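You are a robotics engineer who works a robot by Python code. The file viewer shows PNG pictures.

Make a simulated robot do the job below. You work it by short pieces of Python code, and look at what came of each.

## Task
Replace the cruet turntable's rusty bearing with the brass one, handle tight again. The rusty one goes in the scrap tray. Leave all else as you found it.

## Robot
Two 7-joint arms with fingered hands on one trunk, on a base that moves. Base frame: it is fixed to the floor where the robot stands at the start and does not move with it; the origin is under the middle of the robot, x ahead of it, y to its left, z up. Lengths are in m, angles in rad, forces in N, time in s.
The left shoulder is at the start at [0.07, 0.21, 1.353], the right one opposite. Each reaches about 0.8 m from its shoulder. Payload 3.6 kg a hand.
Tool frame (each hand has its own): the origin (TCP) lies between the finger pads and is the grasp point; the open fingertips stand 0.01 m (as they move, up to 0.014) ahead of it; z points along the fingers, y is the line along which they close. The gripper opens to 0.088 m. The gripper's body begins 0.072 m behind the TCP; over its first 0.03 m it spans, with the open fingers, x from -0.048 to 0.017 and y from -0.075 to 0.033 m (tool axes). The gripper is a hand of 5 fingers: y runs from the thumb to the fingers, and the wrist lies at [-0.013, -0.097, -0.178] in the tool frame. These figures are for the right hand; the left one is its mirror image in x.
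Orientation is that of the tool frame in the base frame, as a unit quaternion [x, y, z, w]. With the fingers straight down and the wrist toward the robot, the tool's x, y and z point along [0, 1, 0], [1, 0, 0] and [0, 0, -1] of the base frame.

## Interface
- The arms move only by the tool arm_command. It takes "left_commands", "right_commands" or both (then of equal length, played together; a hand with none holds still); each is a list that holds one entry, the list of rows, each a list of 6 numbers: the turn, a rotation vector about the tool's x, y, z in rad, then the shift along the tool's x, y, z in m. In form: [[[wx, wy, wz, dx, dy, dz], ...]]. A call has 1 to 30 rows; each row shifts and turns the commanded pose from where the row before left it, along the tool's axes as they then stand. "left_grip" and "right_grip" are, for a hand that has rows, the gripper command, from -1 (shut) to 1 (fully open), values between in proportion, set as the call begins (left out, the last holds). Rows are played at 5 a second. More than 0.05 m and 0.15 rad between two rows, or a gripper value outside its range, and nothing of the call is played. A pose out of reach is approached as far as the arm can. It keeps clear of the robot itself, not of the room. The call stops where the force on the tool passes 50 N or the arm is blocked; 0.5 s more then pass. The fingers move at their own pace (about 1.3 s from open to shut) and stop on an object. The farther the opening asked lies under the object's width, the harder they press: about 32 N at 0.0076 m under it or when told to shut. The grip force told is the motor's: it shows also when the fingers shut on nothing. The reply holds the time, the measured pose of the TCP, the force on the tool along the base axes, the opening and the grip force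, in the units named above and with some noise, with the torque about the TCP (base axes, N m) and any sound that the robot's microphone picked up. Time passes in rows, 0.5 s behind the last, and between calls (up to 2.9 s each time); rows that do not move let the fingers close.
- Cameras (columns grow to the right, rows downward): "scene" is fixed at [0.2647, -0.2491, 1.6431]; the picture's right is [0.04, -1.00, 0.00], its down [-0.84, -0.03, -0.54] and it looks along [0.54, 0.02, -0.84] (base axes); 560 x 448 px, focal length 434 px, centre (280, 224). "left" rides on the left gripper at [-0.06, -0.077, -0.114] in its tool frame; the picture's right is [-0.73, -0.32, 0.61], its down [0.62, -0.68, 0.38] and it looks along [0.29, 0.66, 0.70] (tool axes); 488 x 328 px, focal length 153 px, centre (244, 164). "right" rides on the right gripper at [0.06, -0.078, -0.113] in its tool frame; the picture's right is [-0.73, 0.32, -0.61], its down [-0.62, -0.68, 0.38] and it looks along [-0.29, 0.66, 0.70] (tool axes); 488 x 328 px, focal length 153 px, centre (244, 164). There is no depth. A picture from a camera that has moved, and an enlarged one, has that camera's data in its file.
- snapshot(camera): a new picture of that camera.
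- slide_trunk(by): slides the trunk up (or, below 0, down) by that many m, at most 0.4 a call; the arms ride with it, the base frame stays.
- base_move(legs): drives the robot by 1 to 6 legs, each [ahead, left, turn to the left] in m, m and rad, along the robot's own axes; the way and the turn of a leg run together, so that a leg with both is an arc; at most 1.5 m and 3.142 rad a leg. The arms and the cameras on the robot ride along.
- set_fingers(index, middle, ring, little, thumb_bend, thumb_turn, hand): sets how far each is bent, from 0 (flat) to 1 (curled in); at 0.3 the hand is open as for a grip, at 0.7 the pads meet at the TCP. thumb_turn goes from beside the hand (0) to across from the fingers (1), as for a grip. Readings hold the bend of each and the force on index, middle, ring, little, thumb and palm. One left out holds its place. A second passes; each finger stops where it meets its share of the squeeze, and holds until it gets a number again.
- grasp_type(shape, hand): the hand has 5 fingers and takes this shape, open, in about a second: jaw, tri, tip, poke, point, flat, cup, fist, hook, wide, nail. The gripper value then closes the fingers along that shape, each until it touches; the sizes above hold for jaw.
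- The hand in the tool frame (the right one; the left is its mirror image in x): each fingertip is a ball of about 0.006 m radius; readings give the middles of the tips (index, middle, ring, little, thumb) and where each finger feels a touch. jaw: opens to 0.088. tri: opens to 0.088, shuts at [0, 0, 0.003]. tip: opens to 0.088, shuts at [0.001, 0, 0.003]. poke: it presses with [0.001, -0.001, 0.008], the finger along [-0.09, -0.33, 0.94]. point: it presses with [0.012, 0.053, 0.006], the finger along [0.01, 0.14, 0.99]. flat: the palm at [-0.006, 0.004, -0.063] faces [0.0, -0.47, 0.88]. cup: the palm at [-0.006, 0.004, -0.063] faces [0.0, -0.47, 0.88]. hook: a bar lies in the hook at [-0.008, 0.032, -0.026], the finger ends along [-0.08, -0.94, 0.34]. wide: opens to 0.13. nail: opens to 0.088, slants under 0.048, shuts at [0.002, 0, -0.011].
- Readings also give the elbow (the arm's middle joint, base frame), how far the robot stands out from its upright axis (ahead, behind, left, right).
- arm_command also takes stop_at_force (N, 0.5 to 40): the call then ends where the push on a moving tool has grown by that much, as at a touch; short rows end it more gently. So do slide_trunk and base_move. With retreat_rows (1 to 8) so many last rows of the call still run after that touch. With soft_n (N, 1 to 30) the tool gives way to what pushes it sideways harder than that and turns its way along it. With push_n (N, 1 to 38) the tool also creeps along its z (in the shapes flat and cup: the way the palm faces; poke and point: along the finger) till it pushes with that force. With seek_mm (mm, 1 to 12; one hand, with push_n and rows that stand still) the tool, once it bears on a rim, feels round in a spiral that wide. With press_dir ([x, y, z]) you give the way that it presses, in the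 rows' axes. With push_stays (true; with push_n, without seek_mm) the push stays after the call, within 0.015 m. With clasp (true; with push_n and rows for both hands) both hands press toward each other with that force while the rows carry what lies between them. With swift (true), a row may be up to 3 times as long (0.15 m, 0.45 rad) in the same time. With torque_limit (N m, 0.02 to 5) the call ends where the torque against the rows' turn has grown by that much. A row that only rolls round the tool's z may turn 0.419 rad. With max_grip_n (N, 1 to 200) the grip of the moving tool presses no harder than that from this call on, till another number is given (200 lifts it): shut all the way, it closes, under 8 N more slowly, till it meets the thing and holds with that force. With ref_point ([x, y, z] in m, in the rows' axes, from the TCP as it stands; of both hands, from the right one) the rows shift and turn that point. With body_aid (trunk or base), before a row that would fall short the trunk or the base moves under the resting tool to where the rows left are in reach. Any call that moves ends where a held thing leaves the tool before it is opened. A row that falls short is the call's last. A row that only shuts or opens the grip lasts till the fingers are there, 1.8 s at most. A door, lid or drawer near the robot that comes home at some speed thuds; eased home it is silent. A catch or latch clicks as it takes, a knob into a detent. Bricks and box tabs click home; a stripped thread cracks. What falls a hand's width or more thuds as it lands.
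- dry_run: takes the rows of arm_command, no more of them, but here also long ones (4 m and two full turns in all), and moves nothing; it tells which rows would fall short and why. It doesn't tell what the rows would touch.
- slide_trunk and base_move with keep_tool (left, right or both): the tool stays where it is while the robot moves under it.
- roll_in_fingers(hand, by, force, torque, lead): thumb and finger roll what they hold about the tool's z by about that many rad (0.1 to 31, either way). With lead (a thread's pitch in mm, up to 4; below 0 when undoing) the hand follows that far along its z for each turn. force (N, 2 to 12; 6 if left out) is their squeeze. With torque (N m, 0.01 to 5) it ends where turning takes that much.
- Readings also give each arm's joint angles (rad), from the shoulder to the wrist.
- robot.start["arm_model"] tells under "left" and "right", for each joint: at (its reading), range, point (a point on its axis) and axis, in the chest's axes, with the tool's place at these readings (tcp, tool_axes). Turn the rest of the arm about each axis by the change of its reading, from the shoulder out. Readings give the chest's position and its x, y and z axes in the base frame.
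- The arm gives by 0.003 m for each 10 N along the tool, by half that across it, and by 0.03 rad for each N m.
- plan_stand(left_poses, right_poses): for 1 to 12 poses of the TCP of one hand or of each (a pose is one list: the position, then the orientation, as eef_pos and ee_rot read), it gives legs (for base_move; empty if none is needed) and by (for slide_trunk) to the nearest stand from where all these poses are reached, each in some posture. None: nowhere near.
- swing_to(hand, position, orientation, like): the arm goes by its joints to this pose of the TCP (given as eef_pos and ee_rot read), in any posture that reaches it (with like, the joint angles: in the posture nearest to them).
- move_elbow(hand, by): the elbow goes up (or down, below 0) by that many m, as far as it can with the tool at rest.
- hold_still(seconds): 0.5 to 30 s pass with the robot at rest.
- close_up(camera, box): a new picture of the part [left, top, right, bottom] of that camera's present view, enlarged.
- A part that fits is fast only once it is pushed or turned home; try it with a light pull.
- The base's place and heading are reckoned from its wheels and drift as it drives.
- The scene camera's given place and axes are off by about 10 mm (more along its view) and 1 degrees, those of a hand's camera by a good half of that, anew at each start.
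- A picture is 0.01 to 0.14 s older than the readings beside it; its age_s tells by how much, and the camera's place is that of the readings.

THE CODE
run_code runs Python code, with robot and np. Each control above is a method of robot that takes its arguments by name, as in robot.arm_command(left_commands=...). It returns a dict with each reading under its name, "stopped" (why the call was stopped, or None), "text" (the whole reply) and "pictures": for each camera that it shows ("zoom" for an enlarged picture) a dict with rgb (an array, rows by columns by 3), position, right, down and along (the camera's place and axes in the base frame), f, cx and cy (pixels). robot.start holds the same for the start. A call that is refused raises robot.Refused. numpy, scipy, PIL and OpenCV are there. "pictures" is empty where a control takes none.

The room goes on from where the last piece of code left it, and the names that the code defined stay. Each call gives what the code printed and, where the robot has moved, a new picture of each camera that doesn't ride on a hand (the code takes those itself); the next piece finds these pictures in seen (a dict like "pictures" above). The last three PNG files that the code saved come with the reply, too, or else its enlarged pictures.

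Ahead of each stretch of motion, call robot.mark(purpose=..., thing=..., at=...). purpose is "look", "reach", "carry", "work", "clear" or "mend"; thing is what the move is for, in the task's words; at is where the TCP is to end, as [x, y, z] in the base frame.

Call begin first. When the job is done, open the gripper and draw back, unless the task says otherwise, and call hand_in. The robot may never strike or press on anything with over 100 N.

Request:
begin()

```text
The code runs in /workdir/runs/start0.
time_s: 0.0
left_eef_pos: [0.4763, 0.0027, 0.9592]
left_ee_rot: [0.707, 0.707, 0.001, 0.0]
left_contact_force: [-0.9, -0.2, -0.7]
left_torque: [0.02, 0.03, 0.02]
left_opening: 0.088
left_finger_force: 0.0
left_shape: jaw
left_bend: [0.3, 0.3, 0.3, 0.3, 0.3, 0.97]
left_finger forces: [0.0, 0.0, 0.0, 0.1, 0.1, 0.0]
left_fingertips: [[-0.0055, 0.0482, 0.0018], [0.0085, 0.0506, 0.0028], [0.0233, 0.0498, -0.0003], [0.0354, 0.0482, -0.0152], [0.0004, -0.05, 0.0012]]
left_joint angles: [0.154, -0.089, -0.557, 1.778, -0.326, -1.398, 0.531]
left_elbow: [0.1437, 0.1699, 1.0582]
right_eef_pos: [0.3838, -0.4189, 0.9731]
right_ee_rot: [0.707, 0.707, 0.0, -0.002]
right_contact_force: [-0.1, 0.1, 0.5]
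right_torque: [0.03, 0.0, -0.01]
right_opening: 0.0878
right_finger_force: 0.1
right_shape: jaw
right_bend: [0.3, 0.3, 0.3, 0.3, 0.3, 0.97]
right_finger forces: [0.0, 0.0, 0.0, 0.0, 0.1, 0.1]
right_fingertips: [[0.0045, 0.0487, 0.0026], [-0.0095, 0.0498, 0.0025], [-0.0227, 0.0496, 0.0003], [-0.0359, 0.0481, -0.0158], [0.0004, -0.0502, 0.0015]]
right_joint angles: [-0.524, 1.738, -0.34, 2.021, 0.147, -0.389, 1.593]
right_elbow: [0.1131, -0.5167, 1.3749]
trunk travel left (down, up): [-0.889, 0.051]
robot x, y, heading: [-0.0006, -0.0013, -0.002]
stands out: [0.541, 0.267, 0.267, 0.584]
chest position: [0.0034, -0.0029, 1.3516]
chest axes: [[1.0, 0.0, -0.0017], [0.0, 1.0, 0.0018], [0.0017, -0.0018, 1.0]]
at 0 s; pictures: scene
```

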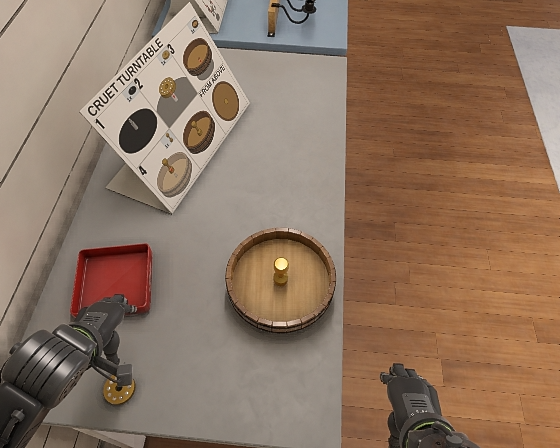

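```python
from PIL import Image
import os, json
print(robot.start.keys())
print(robot.start['arm_model'])
def save(p,name,scale=1):
    im=Image.fromarray(np.asarray(p['rgb']).astype(np.uint8))
    if scale!=1: im=im.resize((int(im.width*scale),int(im.height*scale)),Image.LANCZOS)
    im.save(name)
r=robot.close_up(camera='scene',box=[70,0,270,215]); save(r['pictures']['zoom'],'card.png')
print({k:v for k,v in r['pictures']['zoom'].items() if k!='rgb'}, r['pictures']['zoom']['rgb'].shape)
r=robot.close_up(camera='scene',box=[215,215,345,345]); save(r['pictures']['zoom'],'tt.png')
r=robot.close_up(camera='scene',box=[40,230,200,440]); save(r['pictures']['zoom'],'tray.png')
```

```text
dict_keys(['stopped', 'text', 'time_s', 'left_eef_pos', 'left_ee_rot', 'left_contact_force', 'left_torque', 'left_opening', 'left_finger_force', 'left_shape', 'left_bend', 'left_finger forces', 'left_fingertips', 'left_joint angles', 'left_elbow', 'right_eef_pos', 'right_ee_rot', 'right_contact_force', 'right_torque', 'right_opening', 'right_finger_force', 'right_shape', 'right_bend', 'right_finger forces', 'right_fingertips', 'right_joint angles', 'right_elbow', 'trunk travel left (down, up)', 'robot x, y, heading', 'stands out', 'chest position', 'chest axes', 'pictures', 'arm_model'])
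{'left': {'at': [0.15394, -0.08814, -0.55746, 1.77867, -0.32638, -1.39836, 0.52988], 'range': [[-1.15192, 2.96706], [-0.40143, 2.56563], [-2.56563, 2.56563], [0.03491, 2.51327], [-2.86234, 2.86234], [-1.41372, 1.41372], [-3.00197, 3.00197]], 'point': [[0.0677, 0.1448, 0.0], [0.0677, 0.2127, -0.0001], [0.0819, 0.2044, -0.0907], [0.1393, 0.1698, -0.2968], [0.2215, 0.1178, -0.2885], [0.3762, 0.0194, -0.2137], [0.4094, 0.0193, -0.2575]], 'axis': [[0.0, -1.0, 0.0018], [0.9879, 0.0003, 0.155], [-0.1544, 0.0898, 0.9839], [-0.5343, -0.8453, -0.0066], [-0.7813, 0.4968, -0.3778], [-0.4026, -0.8637, -0.3031], [-0.6038, 0.0017, 0.7971]], 'slides': [False, False, False, False, False, False, False], 'tcp': [0.4735, 0.0064, -0.3913], 'tool_axes': [[-0.0003, 1.0, -0.0024], [1.0, 0.0003, 0.0025], [0.0025, -0.0024, -1.0]]}, 'right': {'at': [-0.52342, 1.73887, -0.34051, 2.02161, 0.14591, -0.38851, 1.59383], 'range': [[-1.15192, 2.96706], [-0.40143, 2.56563], [-2.56563, 2.56563], [0.03491, 2.51327], [-2.86234, 2.86234], [-1.41372, 1.41372], [-3.00197, 3.00197]], 'point': [[0.0677, -0.14, 0.0005], [0.0677, -0.2079, 0.0006], [0.0754, -0.2986, 0.0141], [0.1123, -0.5119, 0.0237], [0.1742, -0.5032, -0.0514], [0.2834, -0.4284, -0.1986], [0.3166, -0.4284, -0.2425]], 'axis': [[0.0, -1.0, 0.0018], [-0.867, 0.0009, 0.4984], [0.0834, -0.9856, 0.1468], [0.7527, 0.1588, 0.6389], [0.5514, 0.378, -0.7437], [0.797, 0.0245, 0.6035], [0.6037, -0.0008, -0.7972]], 'slides': [False, False, False, False, False, False, False], 'tcp': [0.3806, -0.416, -0.3762], 'tool_axes': [[-0.0007, 1.0, -0.0016], [1.0, 0.0007, 0.0023], [0.0023, -0.0016, -1.0]]}}
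{'position': array([ 0.2647, -0.2491,  1.6431]), 'right': array([ 0.037 , -0.9993,  0.    ]), 'down': array([-0.8406, -0.0311, -0.5407]), 'along': array([ 0.5404,  0.02  , -0.8412]), 'f': 903.8, 'cx': 509.2, 'cy': 466.8, 'age_s': 0.024} (448, 560, 3)
at 0 s; pictures: card.png, tt.png, tray.png
```

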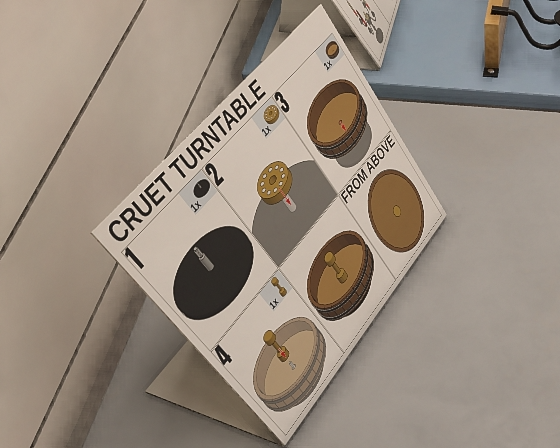

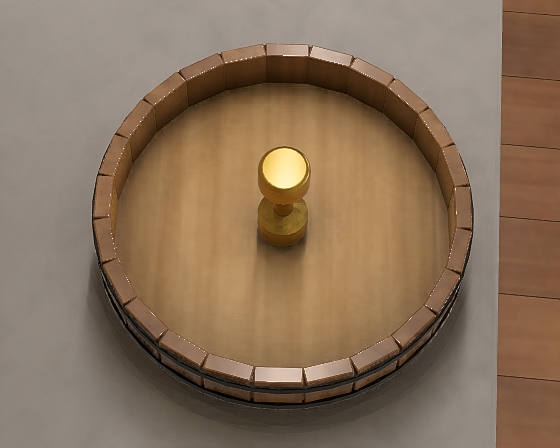

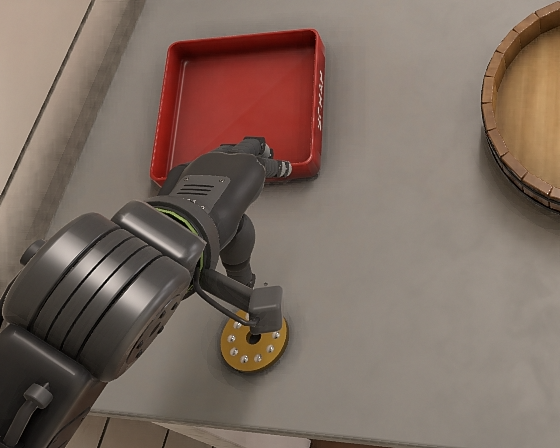

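```python
r=robot.close_up(camera='scene',box=[110,70,200,160]); save(r['pictures']['zoom'],'c1.png',1.6)
r=robot.close_up(camera='scene',box=[140,105,225,205]); save(r['pictures']['zoom'],'c2.png',1.6)
r=robot.close_up(camera='scene',box=[160,20,250,125]); save(r['pictures']['zoom'],'c3.png',1.6)
```

```text
at 0 s; pictures: c1.png, c2.png, c3.png
```

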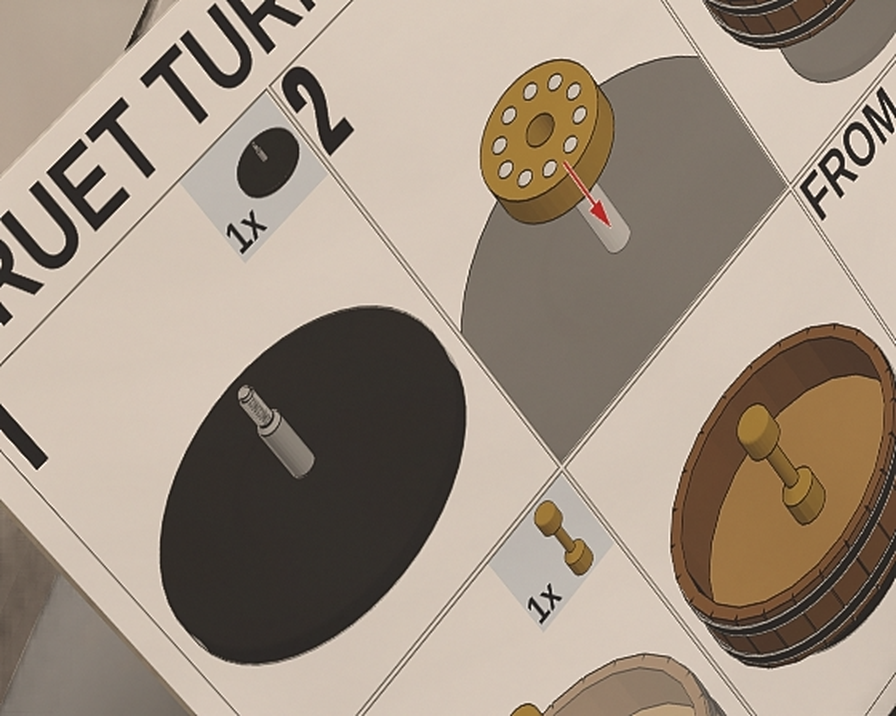

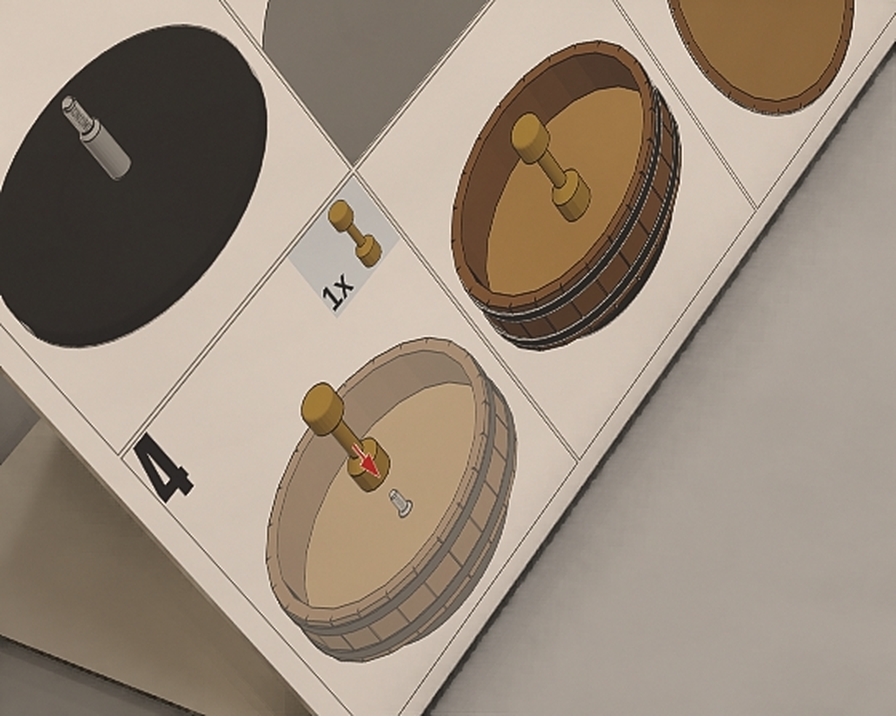

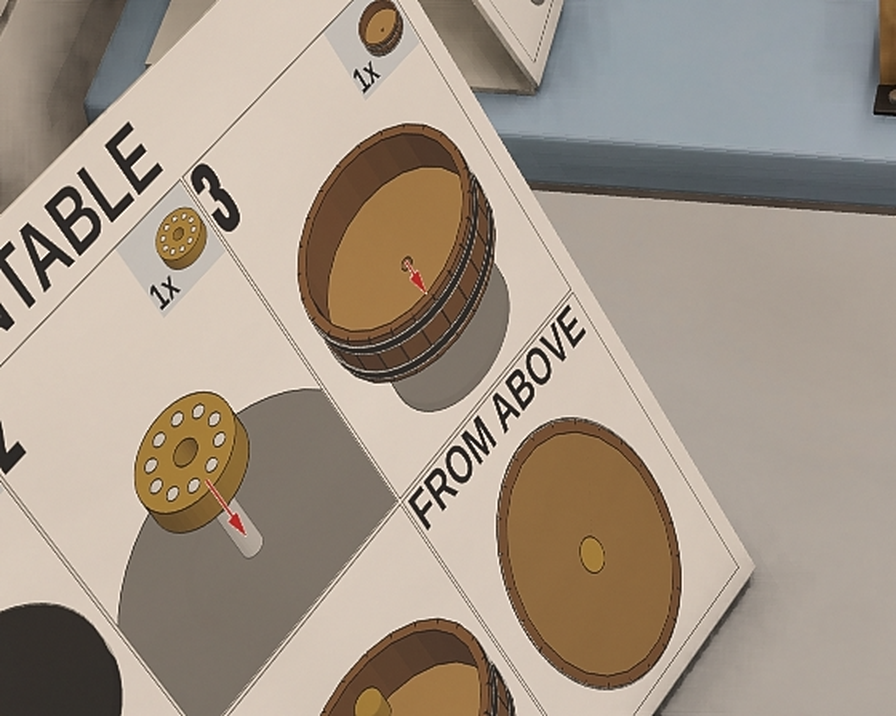

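```python
rl=robot.snapshot(camera='left'); save(rl['pictures']['left'],'l.png',2)
rr=robot.snapshot(camera='right'); save(rr['pictures']['right'],'r.png',2)
rs=robot.snapshot(camera='scene'); save(rs['pictures']['scene'],'s.png',2)
L0=rl['pictures']['left'];R0=rr['pictures']['right'];S0=rs['pictures']['scene']
for p in (L0,R0,S0): print({k:v for k,v in p.items() if k!='rgb'})
```

```text
{'position': array([ 0.4003, -0.0567,  1.075 ]), 'right': array([-0.3236, -0.7257, -0.6072]), 'down': array([-0.6816,  0.6239, -0.3824]), 'along': array([ 0.6563,  0.2901, -0.6966]), 'f': 152.8, 'cx': 244.0, 'cy': 164.0, 'age_s': 0.037}
{'position': array([ 0.3056, -0.3595,  1.0868]), 'right': array([ 0.3228, -0.7278,  0.6051]), 'down': array([-0.6808, -0.6227, -0.3858]), 'along': array([ 0.6575, -0.2874, -0.6964]), 'f': 152.8, 'cx': 244.0, 'cy': 164.0, 'age_s': 0.047}
{'position': array([ 0.2647, -0.2491,  1.6431]), 'right': array([ 0.037 , -0.9993,  0.    ]), 'down': array([-0.8406, -0.0311, -0.5407]), 'along': array([ 0.5404,  0.02  , -0.8412]), 'f': 433.8, 'cx': 280.0, 'cy': 224.0, 'age_s': 0.024}
at 0 s; pictures: l.png, r.png, s.png
```

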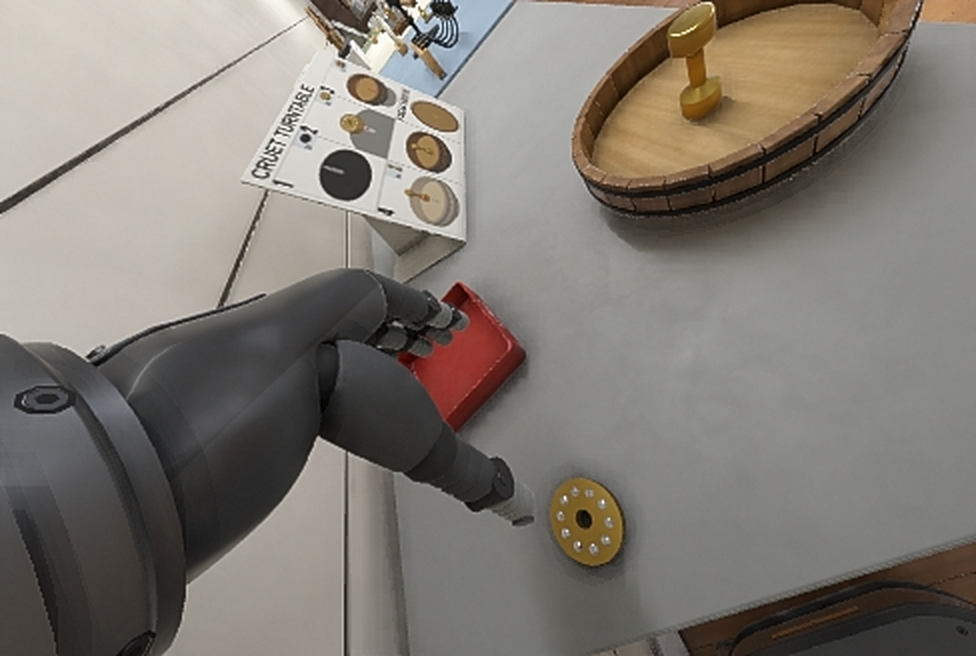

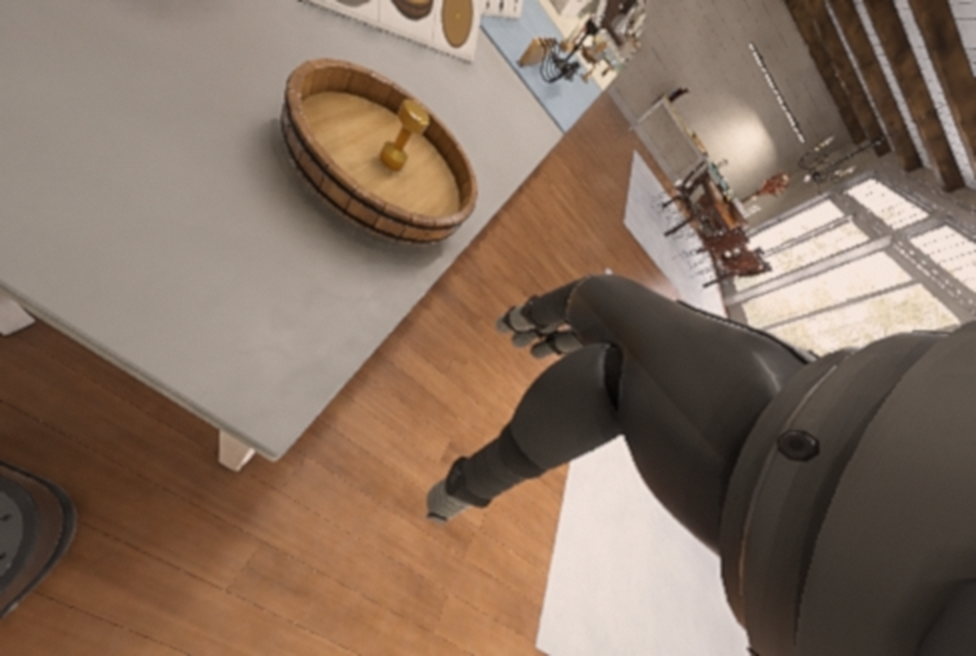

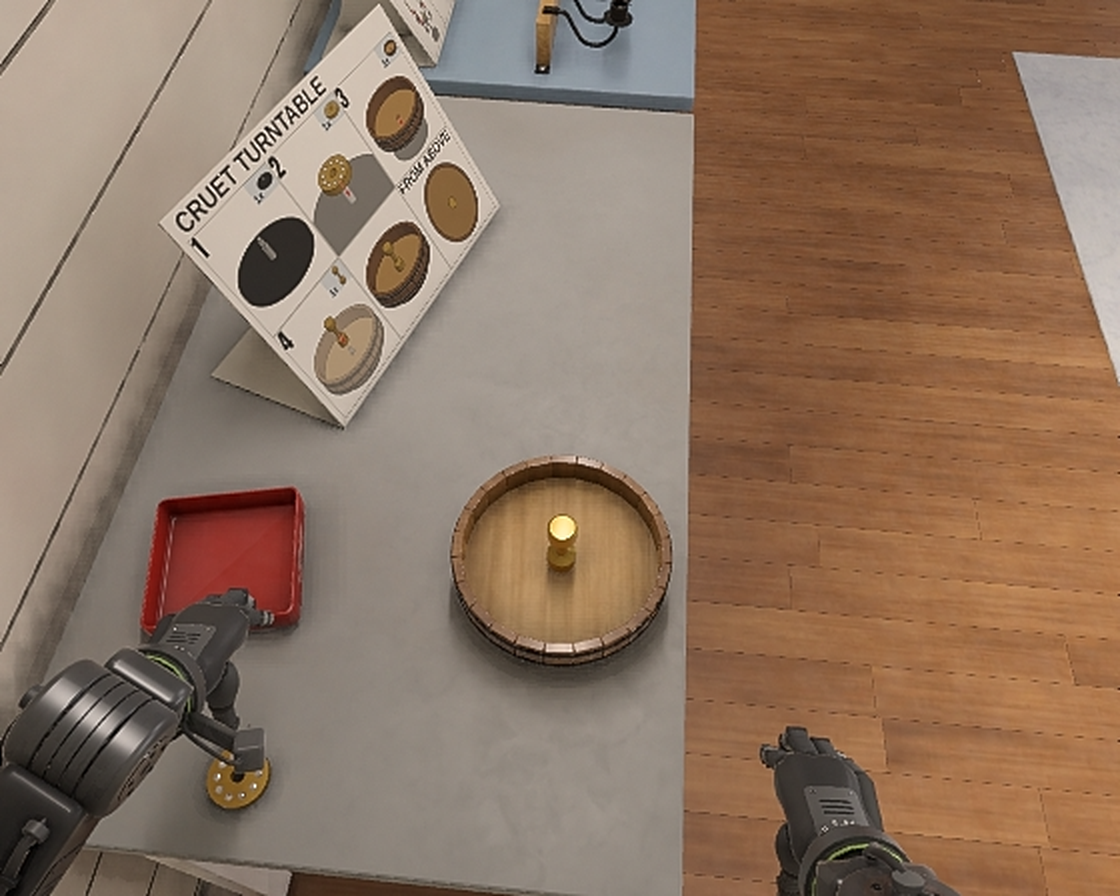

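```python
def zoom(cam,box,name=None,scale=1):
    p=robot.close_up(camera=cam,box=box)['pictures']['zoom']
    if name: save(p,name,scale)
    return p
def ray(p,u,v):
    d=np.array(p['along'])+np.array(p['right'])*(u-p['cx'])/p['f']+np.array(p['down'])*(v-p['cy'])/p['f']
    return np.array(p['position']),d/np.linalg.norm(d)
def proj(p,X):
    X=np.asarray(X)-np.array(p['position'])
    z=X@np.array(p['along'])
    return np.stack([p['cx']+p['f']*(X@np.array(p['right']))/z,p['cy']+p['f']*(X@np.array(p['down']))/z],-1)
def tri(obs):
    A=np.zeros((3,3));b=np.zeros(3);rs=[]
    for p,u,v in obs:
        o,d=ray(p,u,v);M=np.eye(3)-np.outer(d,d);A+=M;b+=M@o;rs.append((o,M))
    X=np.linalg.solve(A,b)
    return X,[float(np.linalg.norm(M@(X-o))) for o,M in rs]
def onz(p,u,v,z):
    o,d=ray(p,u,v);return o+d*(z-o[2])/d[2]
ZL=zoom('left',[275,0,475,130],'zl.png',2)
ZR=zoom('right',[125,20,255,130],'zr.png',2)
ZS=zoom('scene',[215,220,345,340],'zs.png',2)
for p in (ZL,ZR,ZS): print(p['rgb'].shape,p['f'],p['cx'],p['cy'])
```

```text
(328, 488, 3) 372.8 -75.6 400.2
(328, 488, 3) 455.6 405.0 429.4
(448, 560, 3) 1619.4 280.0 14.9
at 0 s; pictures: zl.png, zr.png, zs.png
```

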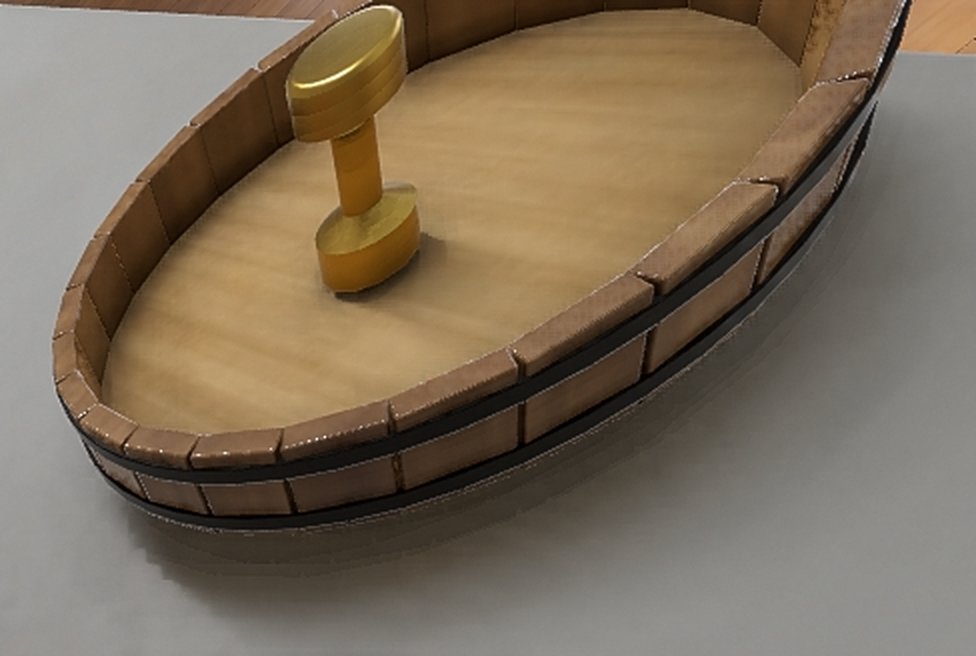

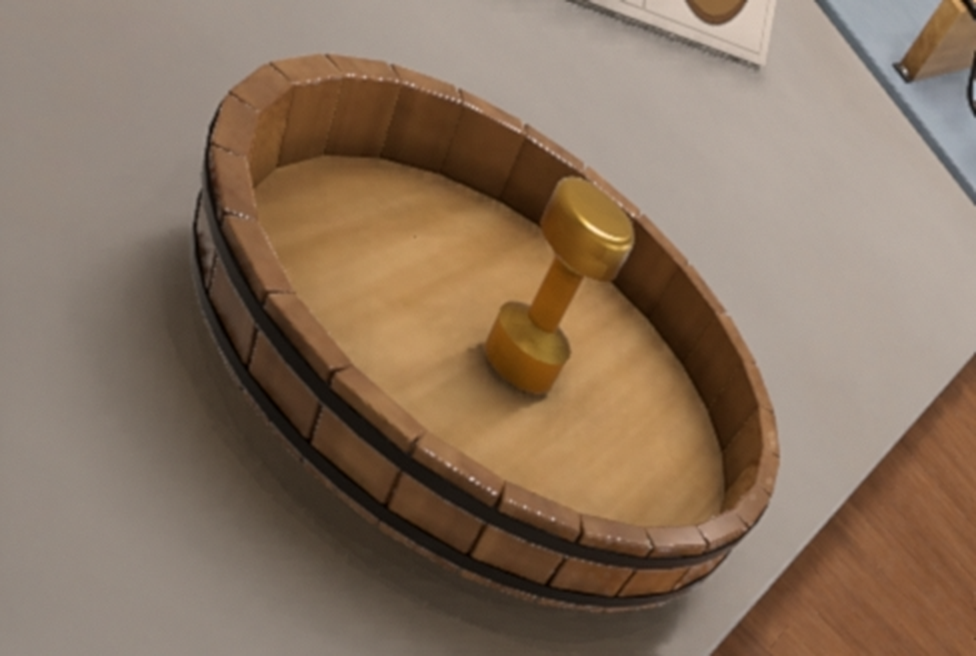

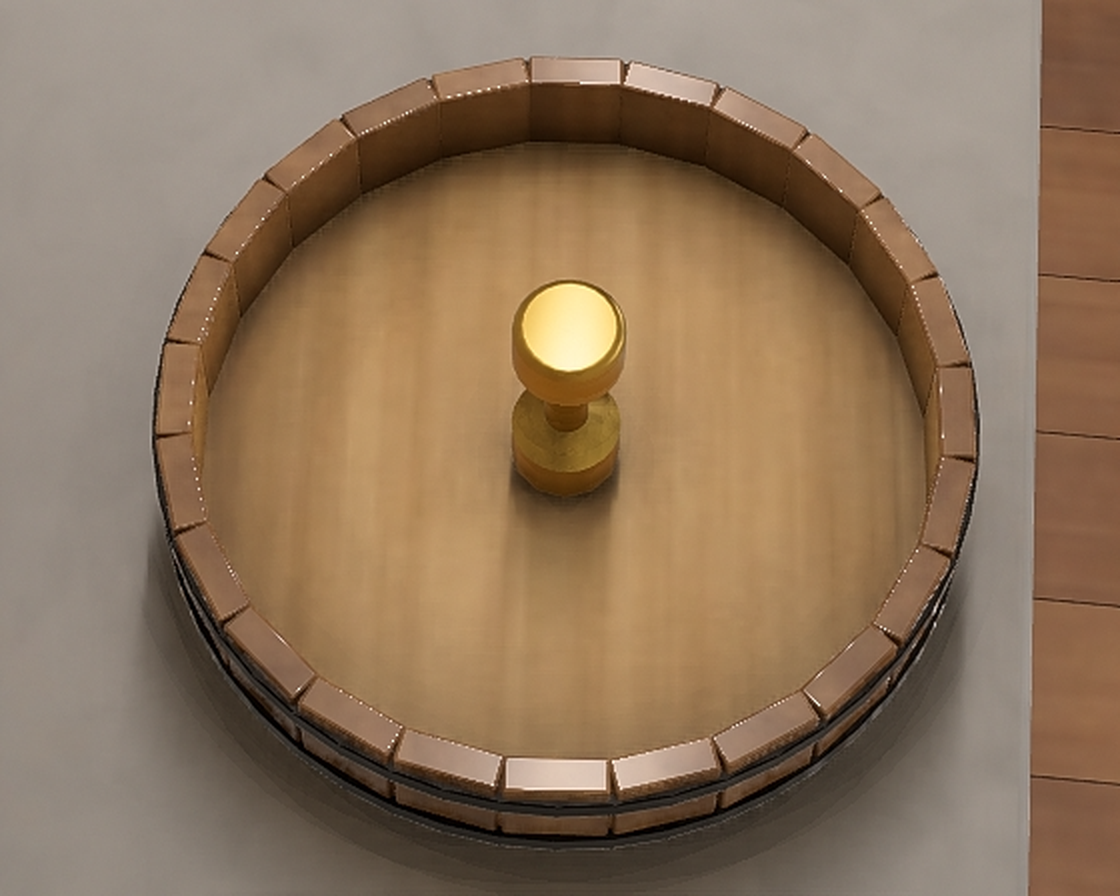

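```python
o=[(ZL,347/2,46/2),(ZR,597/2,211/2),(ZS,570/2,326/2)]
print(tri(o),tri(o[:2]),tri(o[1:]),tri([o[0],o[2]]))
ZLb=zoom('left',[255,225,335,295],'zl.png',2)
ZSb=zoom('scene',[85,360,155,420],'zs.png',2)
ZRb=zoom('right',[0,100,200,260],'zr.png',2)
```

```text
(array([ 0.65377332, -0.24512518,  0.90618701]), [0.007016207722757664, 0.00877780815199484, 0.009099661337659406]) (array([ 0.66441086, -0.25105832,  0.90231316]), [0.004616495912147797, 0.004616495912147733]) (array([ 0.65591735, -0.24449009,  0.89863311]), [0.00788038024053165, 0.00788038024053153]) (array([ 0.64302773, -0.23642309,  0.91969174]), [0.0019840017761088595, 0.001984001776108864])
at 0 s; pictures: zl.png, zs.png, zr.png
```

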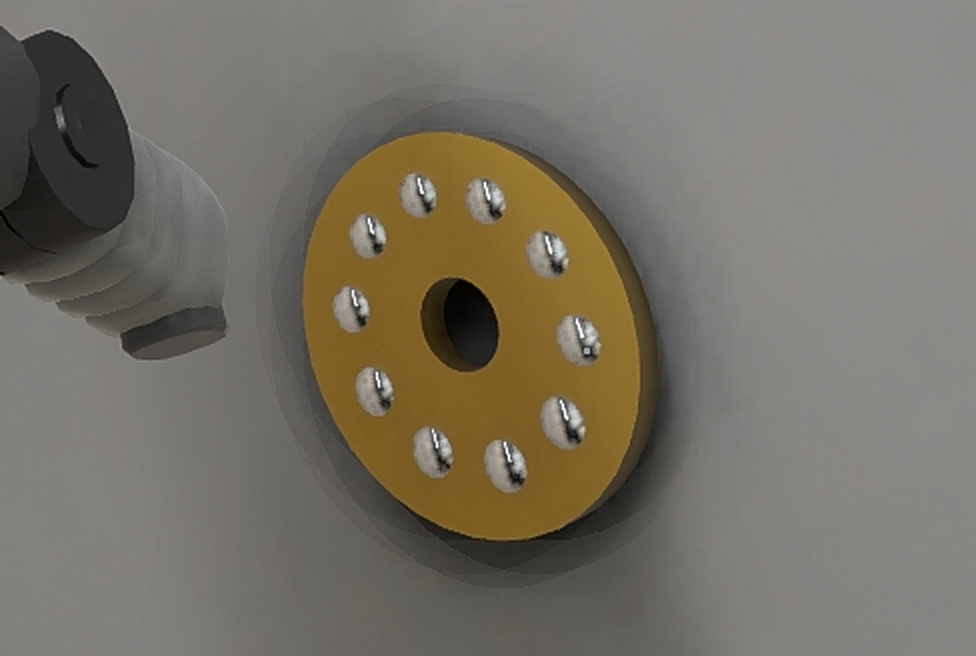

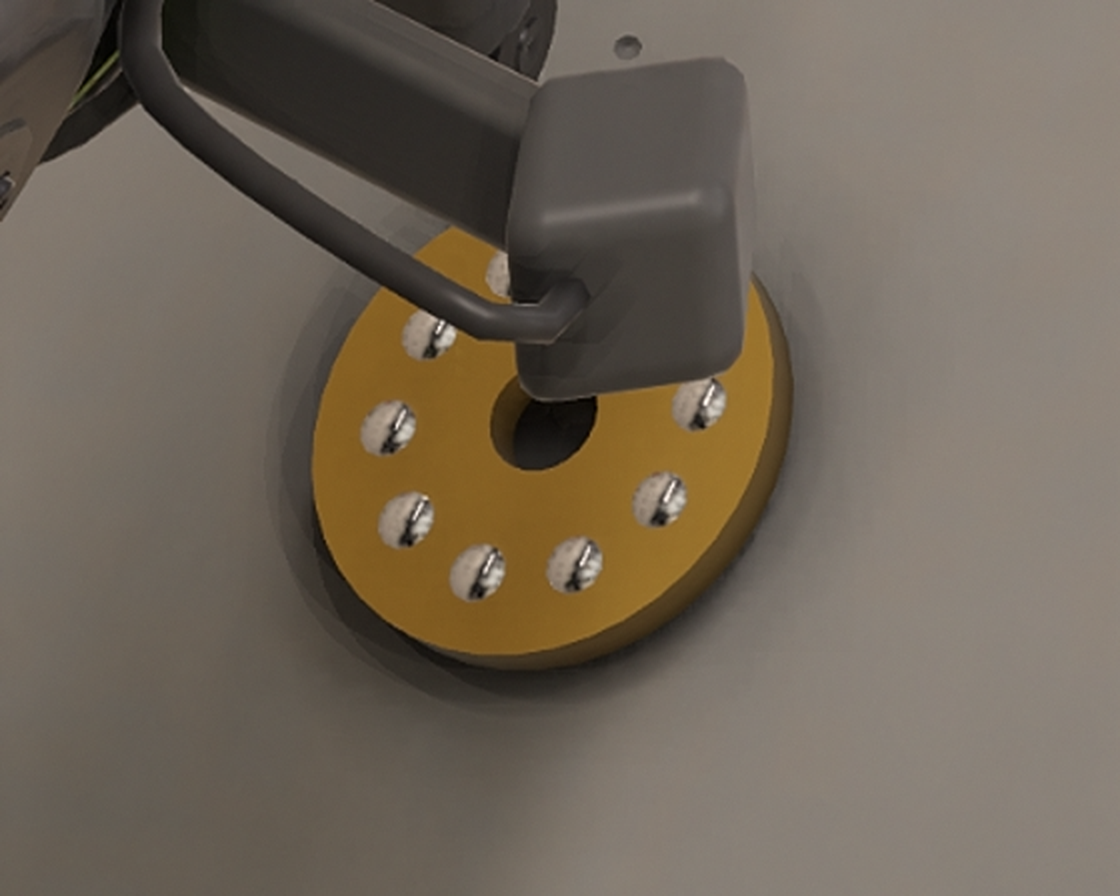

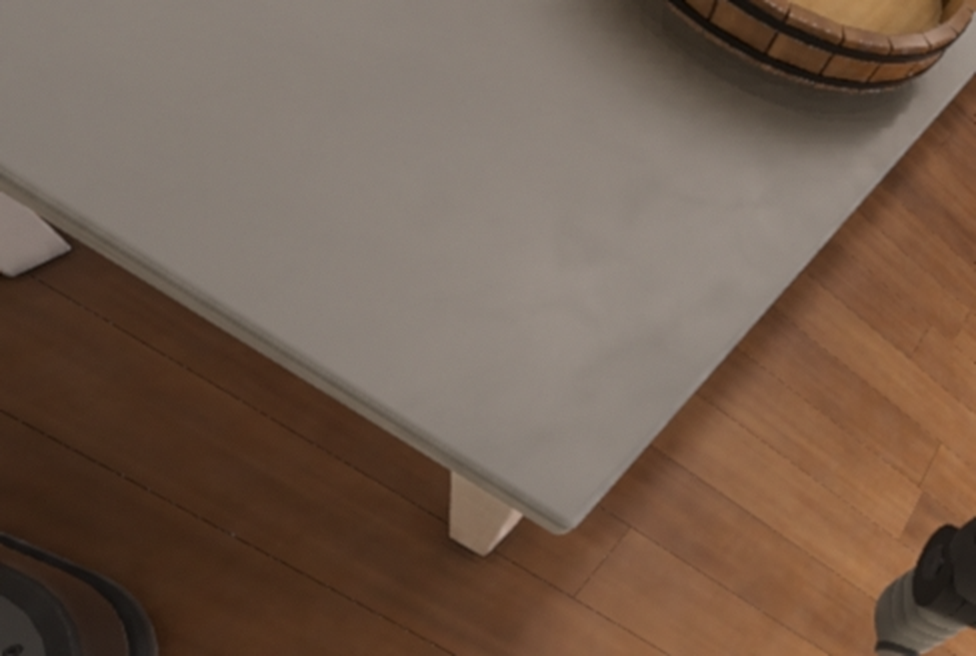

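```python
ZLc=zoom('left',[110,15,280,225],'zl.png',2)
ZSc=zoom('scene',[50,170,200,330],'zs.png',2)
ZRc=zoom('right',[140,0,320,90],'zr.png',2)
```

```text
at 0 s; pictures: zl.png, zs.png, zr.png
```

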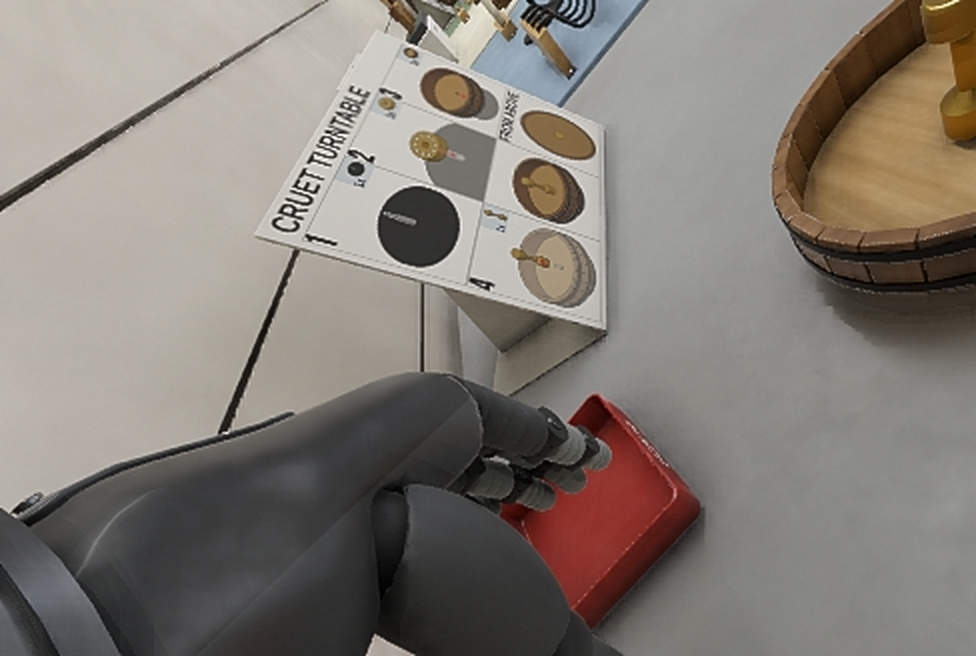

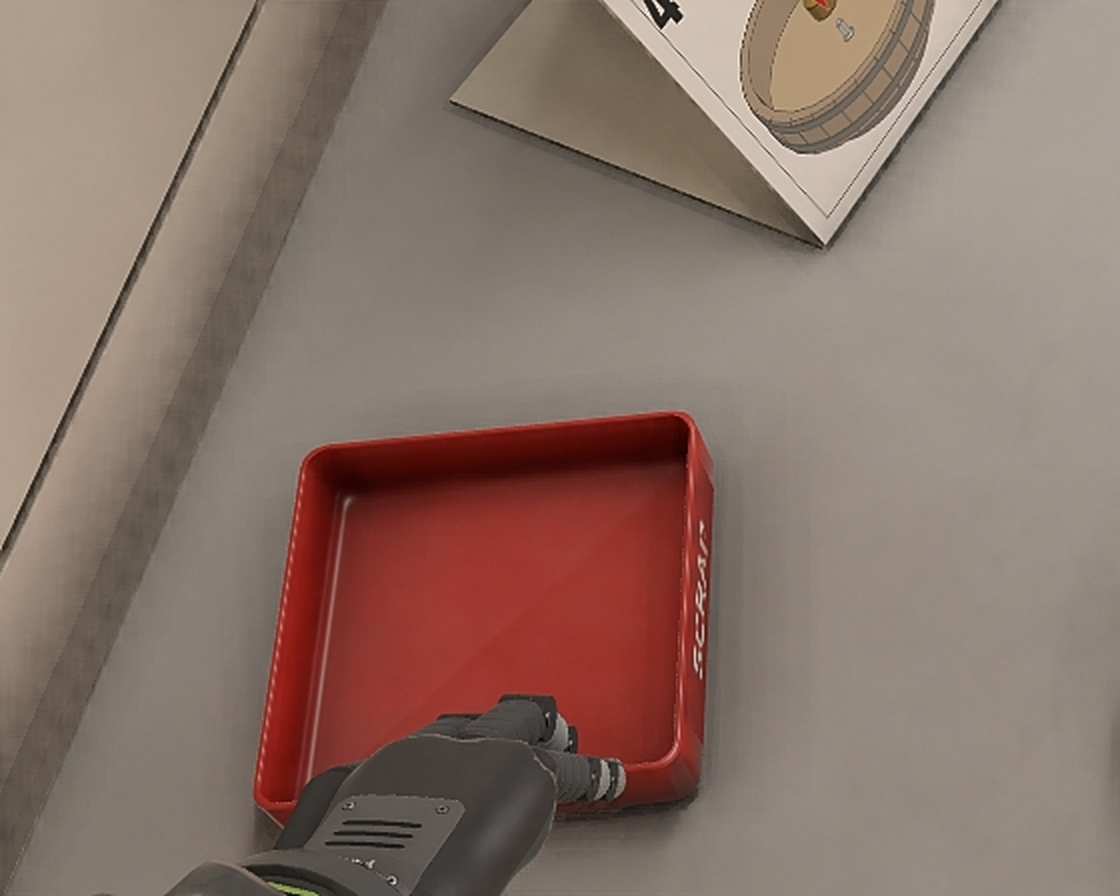

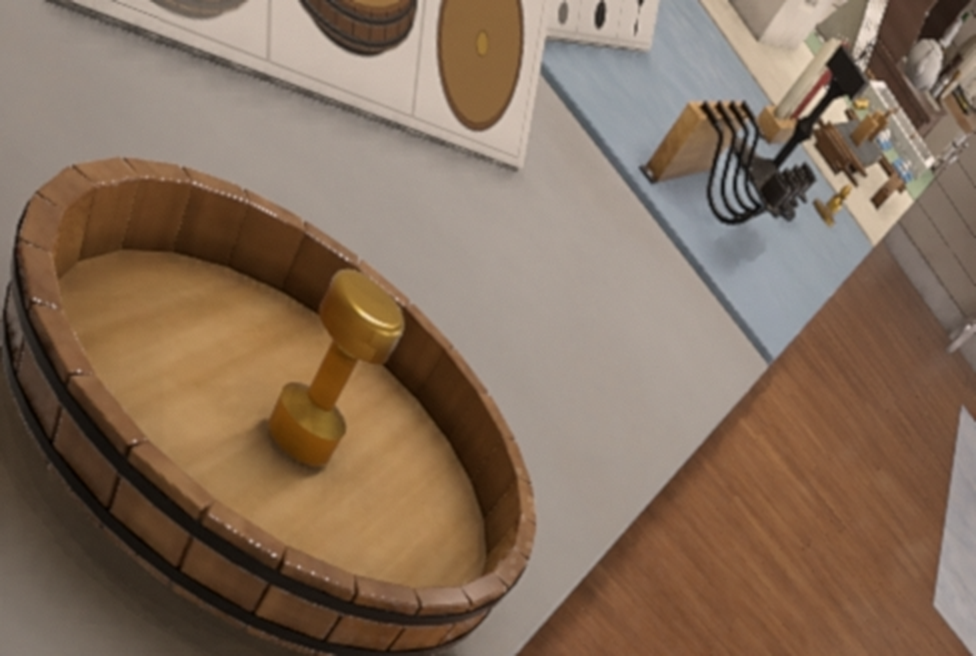

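```python
from scipy.optimize import least_squares
from scipy.spatial.transform import Rotation as Rot
import cv2
for p in (ZL,ZLb,ZLc,L0): p['cam']='left'
for p in (ZR,ZRb,ZRc,R0): p['cam']='right'
for p in (ZS,ZSb,ZSc,S0): p['cam']='scene'
CAL={'scene':np.zeros(6),'left':np.zeros(6),'right':np.zeros(6)}
def corr(p,cal=None):
    c=(cal or CAL)[p['cam']]
    R=np.stack([p['right'],p['down'],p['along']],1).astype(float)
    U,_,Vt=np.linalg.svd(R);R=U@Vt
    R2=R@Rot.from_rotvec(c[3:]).as_matrix()
    q=dict(p);q['position']=np.array(p['position'])+R@c[:3];q['right'],q['down'],q['along']=R2[:,0],R2[:,1],R2[:,2]
    return q
# free points: name -> list of (pic,u,v) in 2x display px
PTS={
'htop':[(ZL,347,46),(ZR,597,211),(ZS,570,326)],
'cA':[(ZSc,823,243),(ZLc,605,331)],
'cB':[(S0,499,205),(ZLc,603,128),(ZRc,521,165)],
'cC':[(S0,160,224),(ZLc,255,236)],
'cD':[(S0,383,7),(ZLc,377,31)],
'tfr':[(S0,693,113),(ZRc,768,364)],
'screw':[(S0,542,69),(ZRc,649,173),(ZLc,570,73)],
'bh':[(ZLb,459,325),(ZSb,544,415)],
}
def resid(x):
    cal={'scene':x[0:6],'left':x[6:12],'right':x[12:18]}
    r=[x[0:3]/np.array([.006,.006,.010]),x[3:6]/.011,x[6:9]/.004,x[9:12]/.0065,x[12:15]/.004,x[15:18]/.0065]
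    P={n:x[18+3*i:21+3*i] for i,n in enumerate(PTS)}
    for n,ob in PTS.items():
        for p,u,v in ob: r.append((proj(corr(p,cal),P[n])-np.array([u/2,v/2]))/1.0)
    r.append([(P['cA'][2]-P['cB'][2])/.001,(P['cC'][2]-P['cD'][2])/.001,(P['cA'][2]-P['tfr'][2]-0.002)/.002])
    return np.concatenate(r)
x0=np.concatenate([np.zeros(18)]+[tri([(p,u/2,v/2) for p,u,v in ob])[0] for ob in PTS.values()])
s=least_squares(resid,x0);np.set_printoptions(precision=4,suppress=True,linewidth=160)
print(s.cost,s.x[:18].reshape(3,6))
cov=np.linalg.inv(s.jac.T@s.jac);sd=np.sqrt(np.diag(cov))
for i,n in enumerate(PTS):print(n,s.x[18+3*i:21+3*i],sd[18+3*i:21+3*i])
CAL={'scene':s.x[0:6],'left':s.x[6:12],'right':s.x[12:18]}
print(s.fun[18:])
```

```text
8.703201950774202 [[ 0.0054 -0.0008 -0.0128  0.0047  0.0029 -0.0118]
 [ 0.0058 -0.0003  0.0031  0.0039  0.0031  0.0067]
 [-0.002  -0.0053 -0.004   0.0061  0.0008 -0.0037]]
htop [ 0.6509 -0.2463  0.9094] [0.0053 0.0033 0.0042]
cA [0.8274 0.0197 0.804 ] [0.0093 0.0052 0.0074]
cB [ 1.2191 -0.1308  0.8042] [0.0174 0.0052 0.0074]
cC [0.884  0.1588 1.0606] [0.0087 0.0065 0.0042]
cD [1.2714 0.0039 1.0605] [0.0166 0.0062 0.0043]
tfr [ 1.4468 -0.4171  0.8011] [0.0233 0.0072 0.0077]
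screw [ 1.5482 -0.1747  0.8027] [0.0273 0.0062 0.0089]
bh [0.4332 0.0528 0.7885] [0.0048 0.0099 0.0243]
[-0.0606  0.1545 -0.0887 -0.3105  0.4065  0.0809  0.1129  0.0264 -0.2527  0.1374 -0.2213 -0.0331 -0.7141 -0.0636 -0.1907  0.629  -0.0733  0.0096  0.1556
  0.0214 -1.0742 -0.1623  0.8132 -0.7274  0.0751  0.4261  0.4931 -0.4841  0.148  -0.1665 -0.2395 -0.1037  0.2441 -0.1     0.1196 -0.0081 -0.0716 -0.0559
 -0.2177  0.1114  0.4384]
at 0 s; pictures: none, as the robot has not moved
```

```python
inn=[(531,82),(621,83),(712,107),(793,150),(862,211),(913,286),(942,369),(944,457),(921,545),(873,626),(803,693),(712,738),(610,760),(504,758),(404,729),(315,677),(248,606),(206,523),(194,432),(199,343),(232,261),(286,193),(357,138),(440,101)]
for z in (0.86,0.87,0.88):
    P=np.array([onz(corr(ZS),u/2,v/2,z) for u,v in inn]);c=P.mean(0);print(z,c,np.linalg.norm(P-c,axis=1).mean(),np.linalg.norm(P-c,axis=1).std(),np.degrees(np.arctan2(*(P-c)[0,[1,0]])))
def overlay(p,sets,name,scale=2,cal=None):
    im=cv2.resize(np.asarray(p['rgb']).astype(np.uint8),None,fx=scale,fy=scale,interpolation=cv2.INTER_CUBIC).copy()
    for X,col,kind in sets:
        uv=proj(corr(p,cal),np.atleast_2d(X))*scale-0.5
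        if kind=='pt':
            for a in uv: cv2.circle(im,(int(a[0]*16),int(a[1]*16)),32,col,-1,cv2.LINE_AA,4)
        else: cv2.polylines(im,[(uv*16).astype(np.int32)],kind=='loop',col,1,cv2.LINE_AA,4)
    Image.fromarray(im).save(name)
def circ(c,r,z,n=72,ph=0):
    a=ph-np.arange(n)*2*np.pi/n
    return np.stack([c[0]+r*np.cos(a),c[1]+r*np.sin(a),np.full(n,z)],1)
c=[0.651,-0.2463];ph=np.radians(4.5)
sets=[(circ(c,0.093,0.868,24,ph),(0,255,0),'pt'),(circ(c,0.103,0.868,24,ph),(0,255,255),'pt'),(circ(c,0.093,0.84,24,ph),(255,0,0),'pt'),(circ(c,0.014,0.909),(0,0,255),'loop'),(circ(c,0.014,0.84),(0,0,255),'loop')]
overlay(ZS,sets,'zs.png');overlay(ZL,sets,'zl.png');overlay(ZR,sets,'zr.png')
```

```text
0.86 [ 0.6542 -0.2458  0.86  ] 0.10273042593714359 0.0003632325378803746 8.457242193707856
0.87 [ 0.6492 -0.246   0.87  ] 0.10143701570417334 0.0003586593194092365 8.457242193707799
0.88 [ 0.6442 -0.2461  0.88  ] 0.10014360547120311 0.00035408610093810335 8.457242193707726
at 0 s; pictures: zs.png, zl.png, zr.png
```

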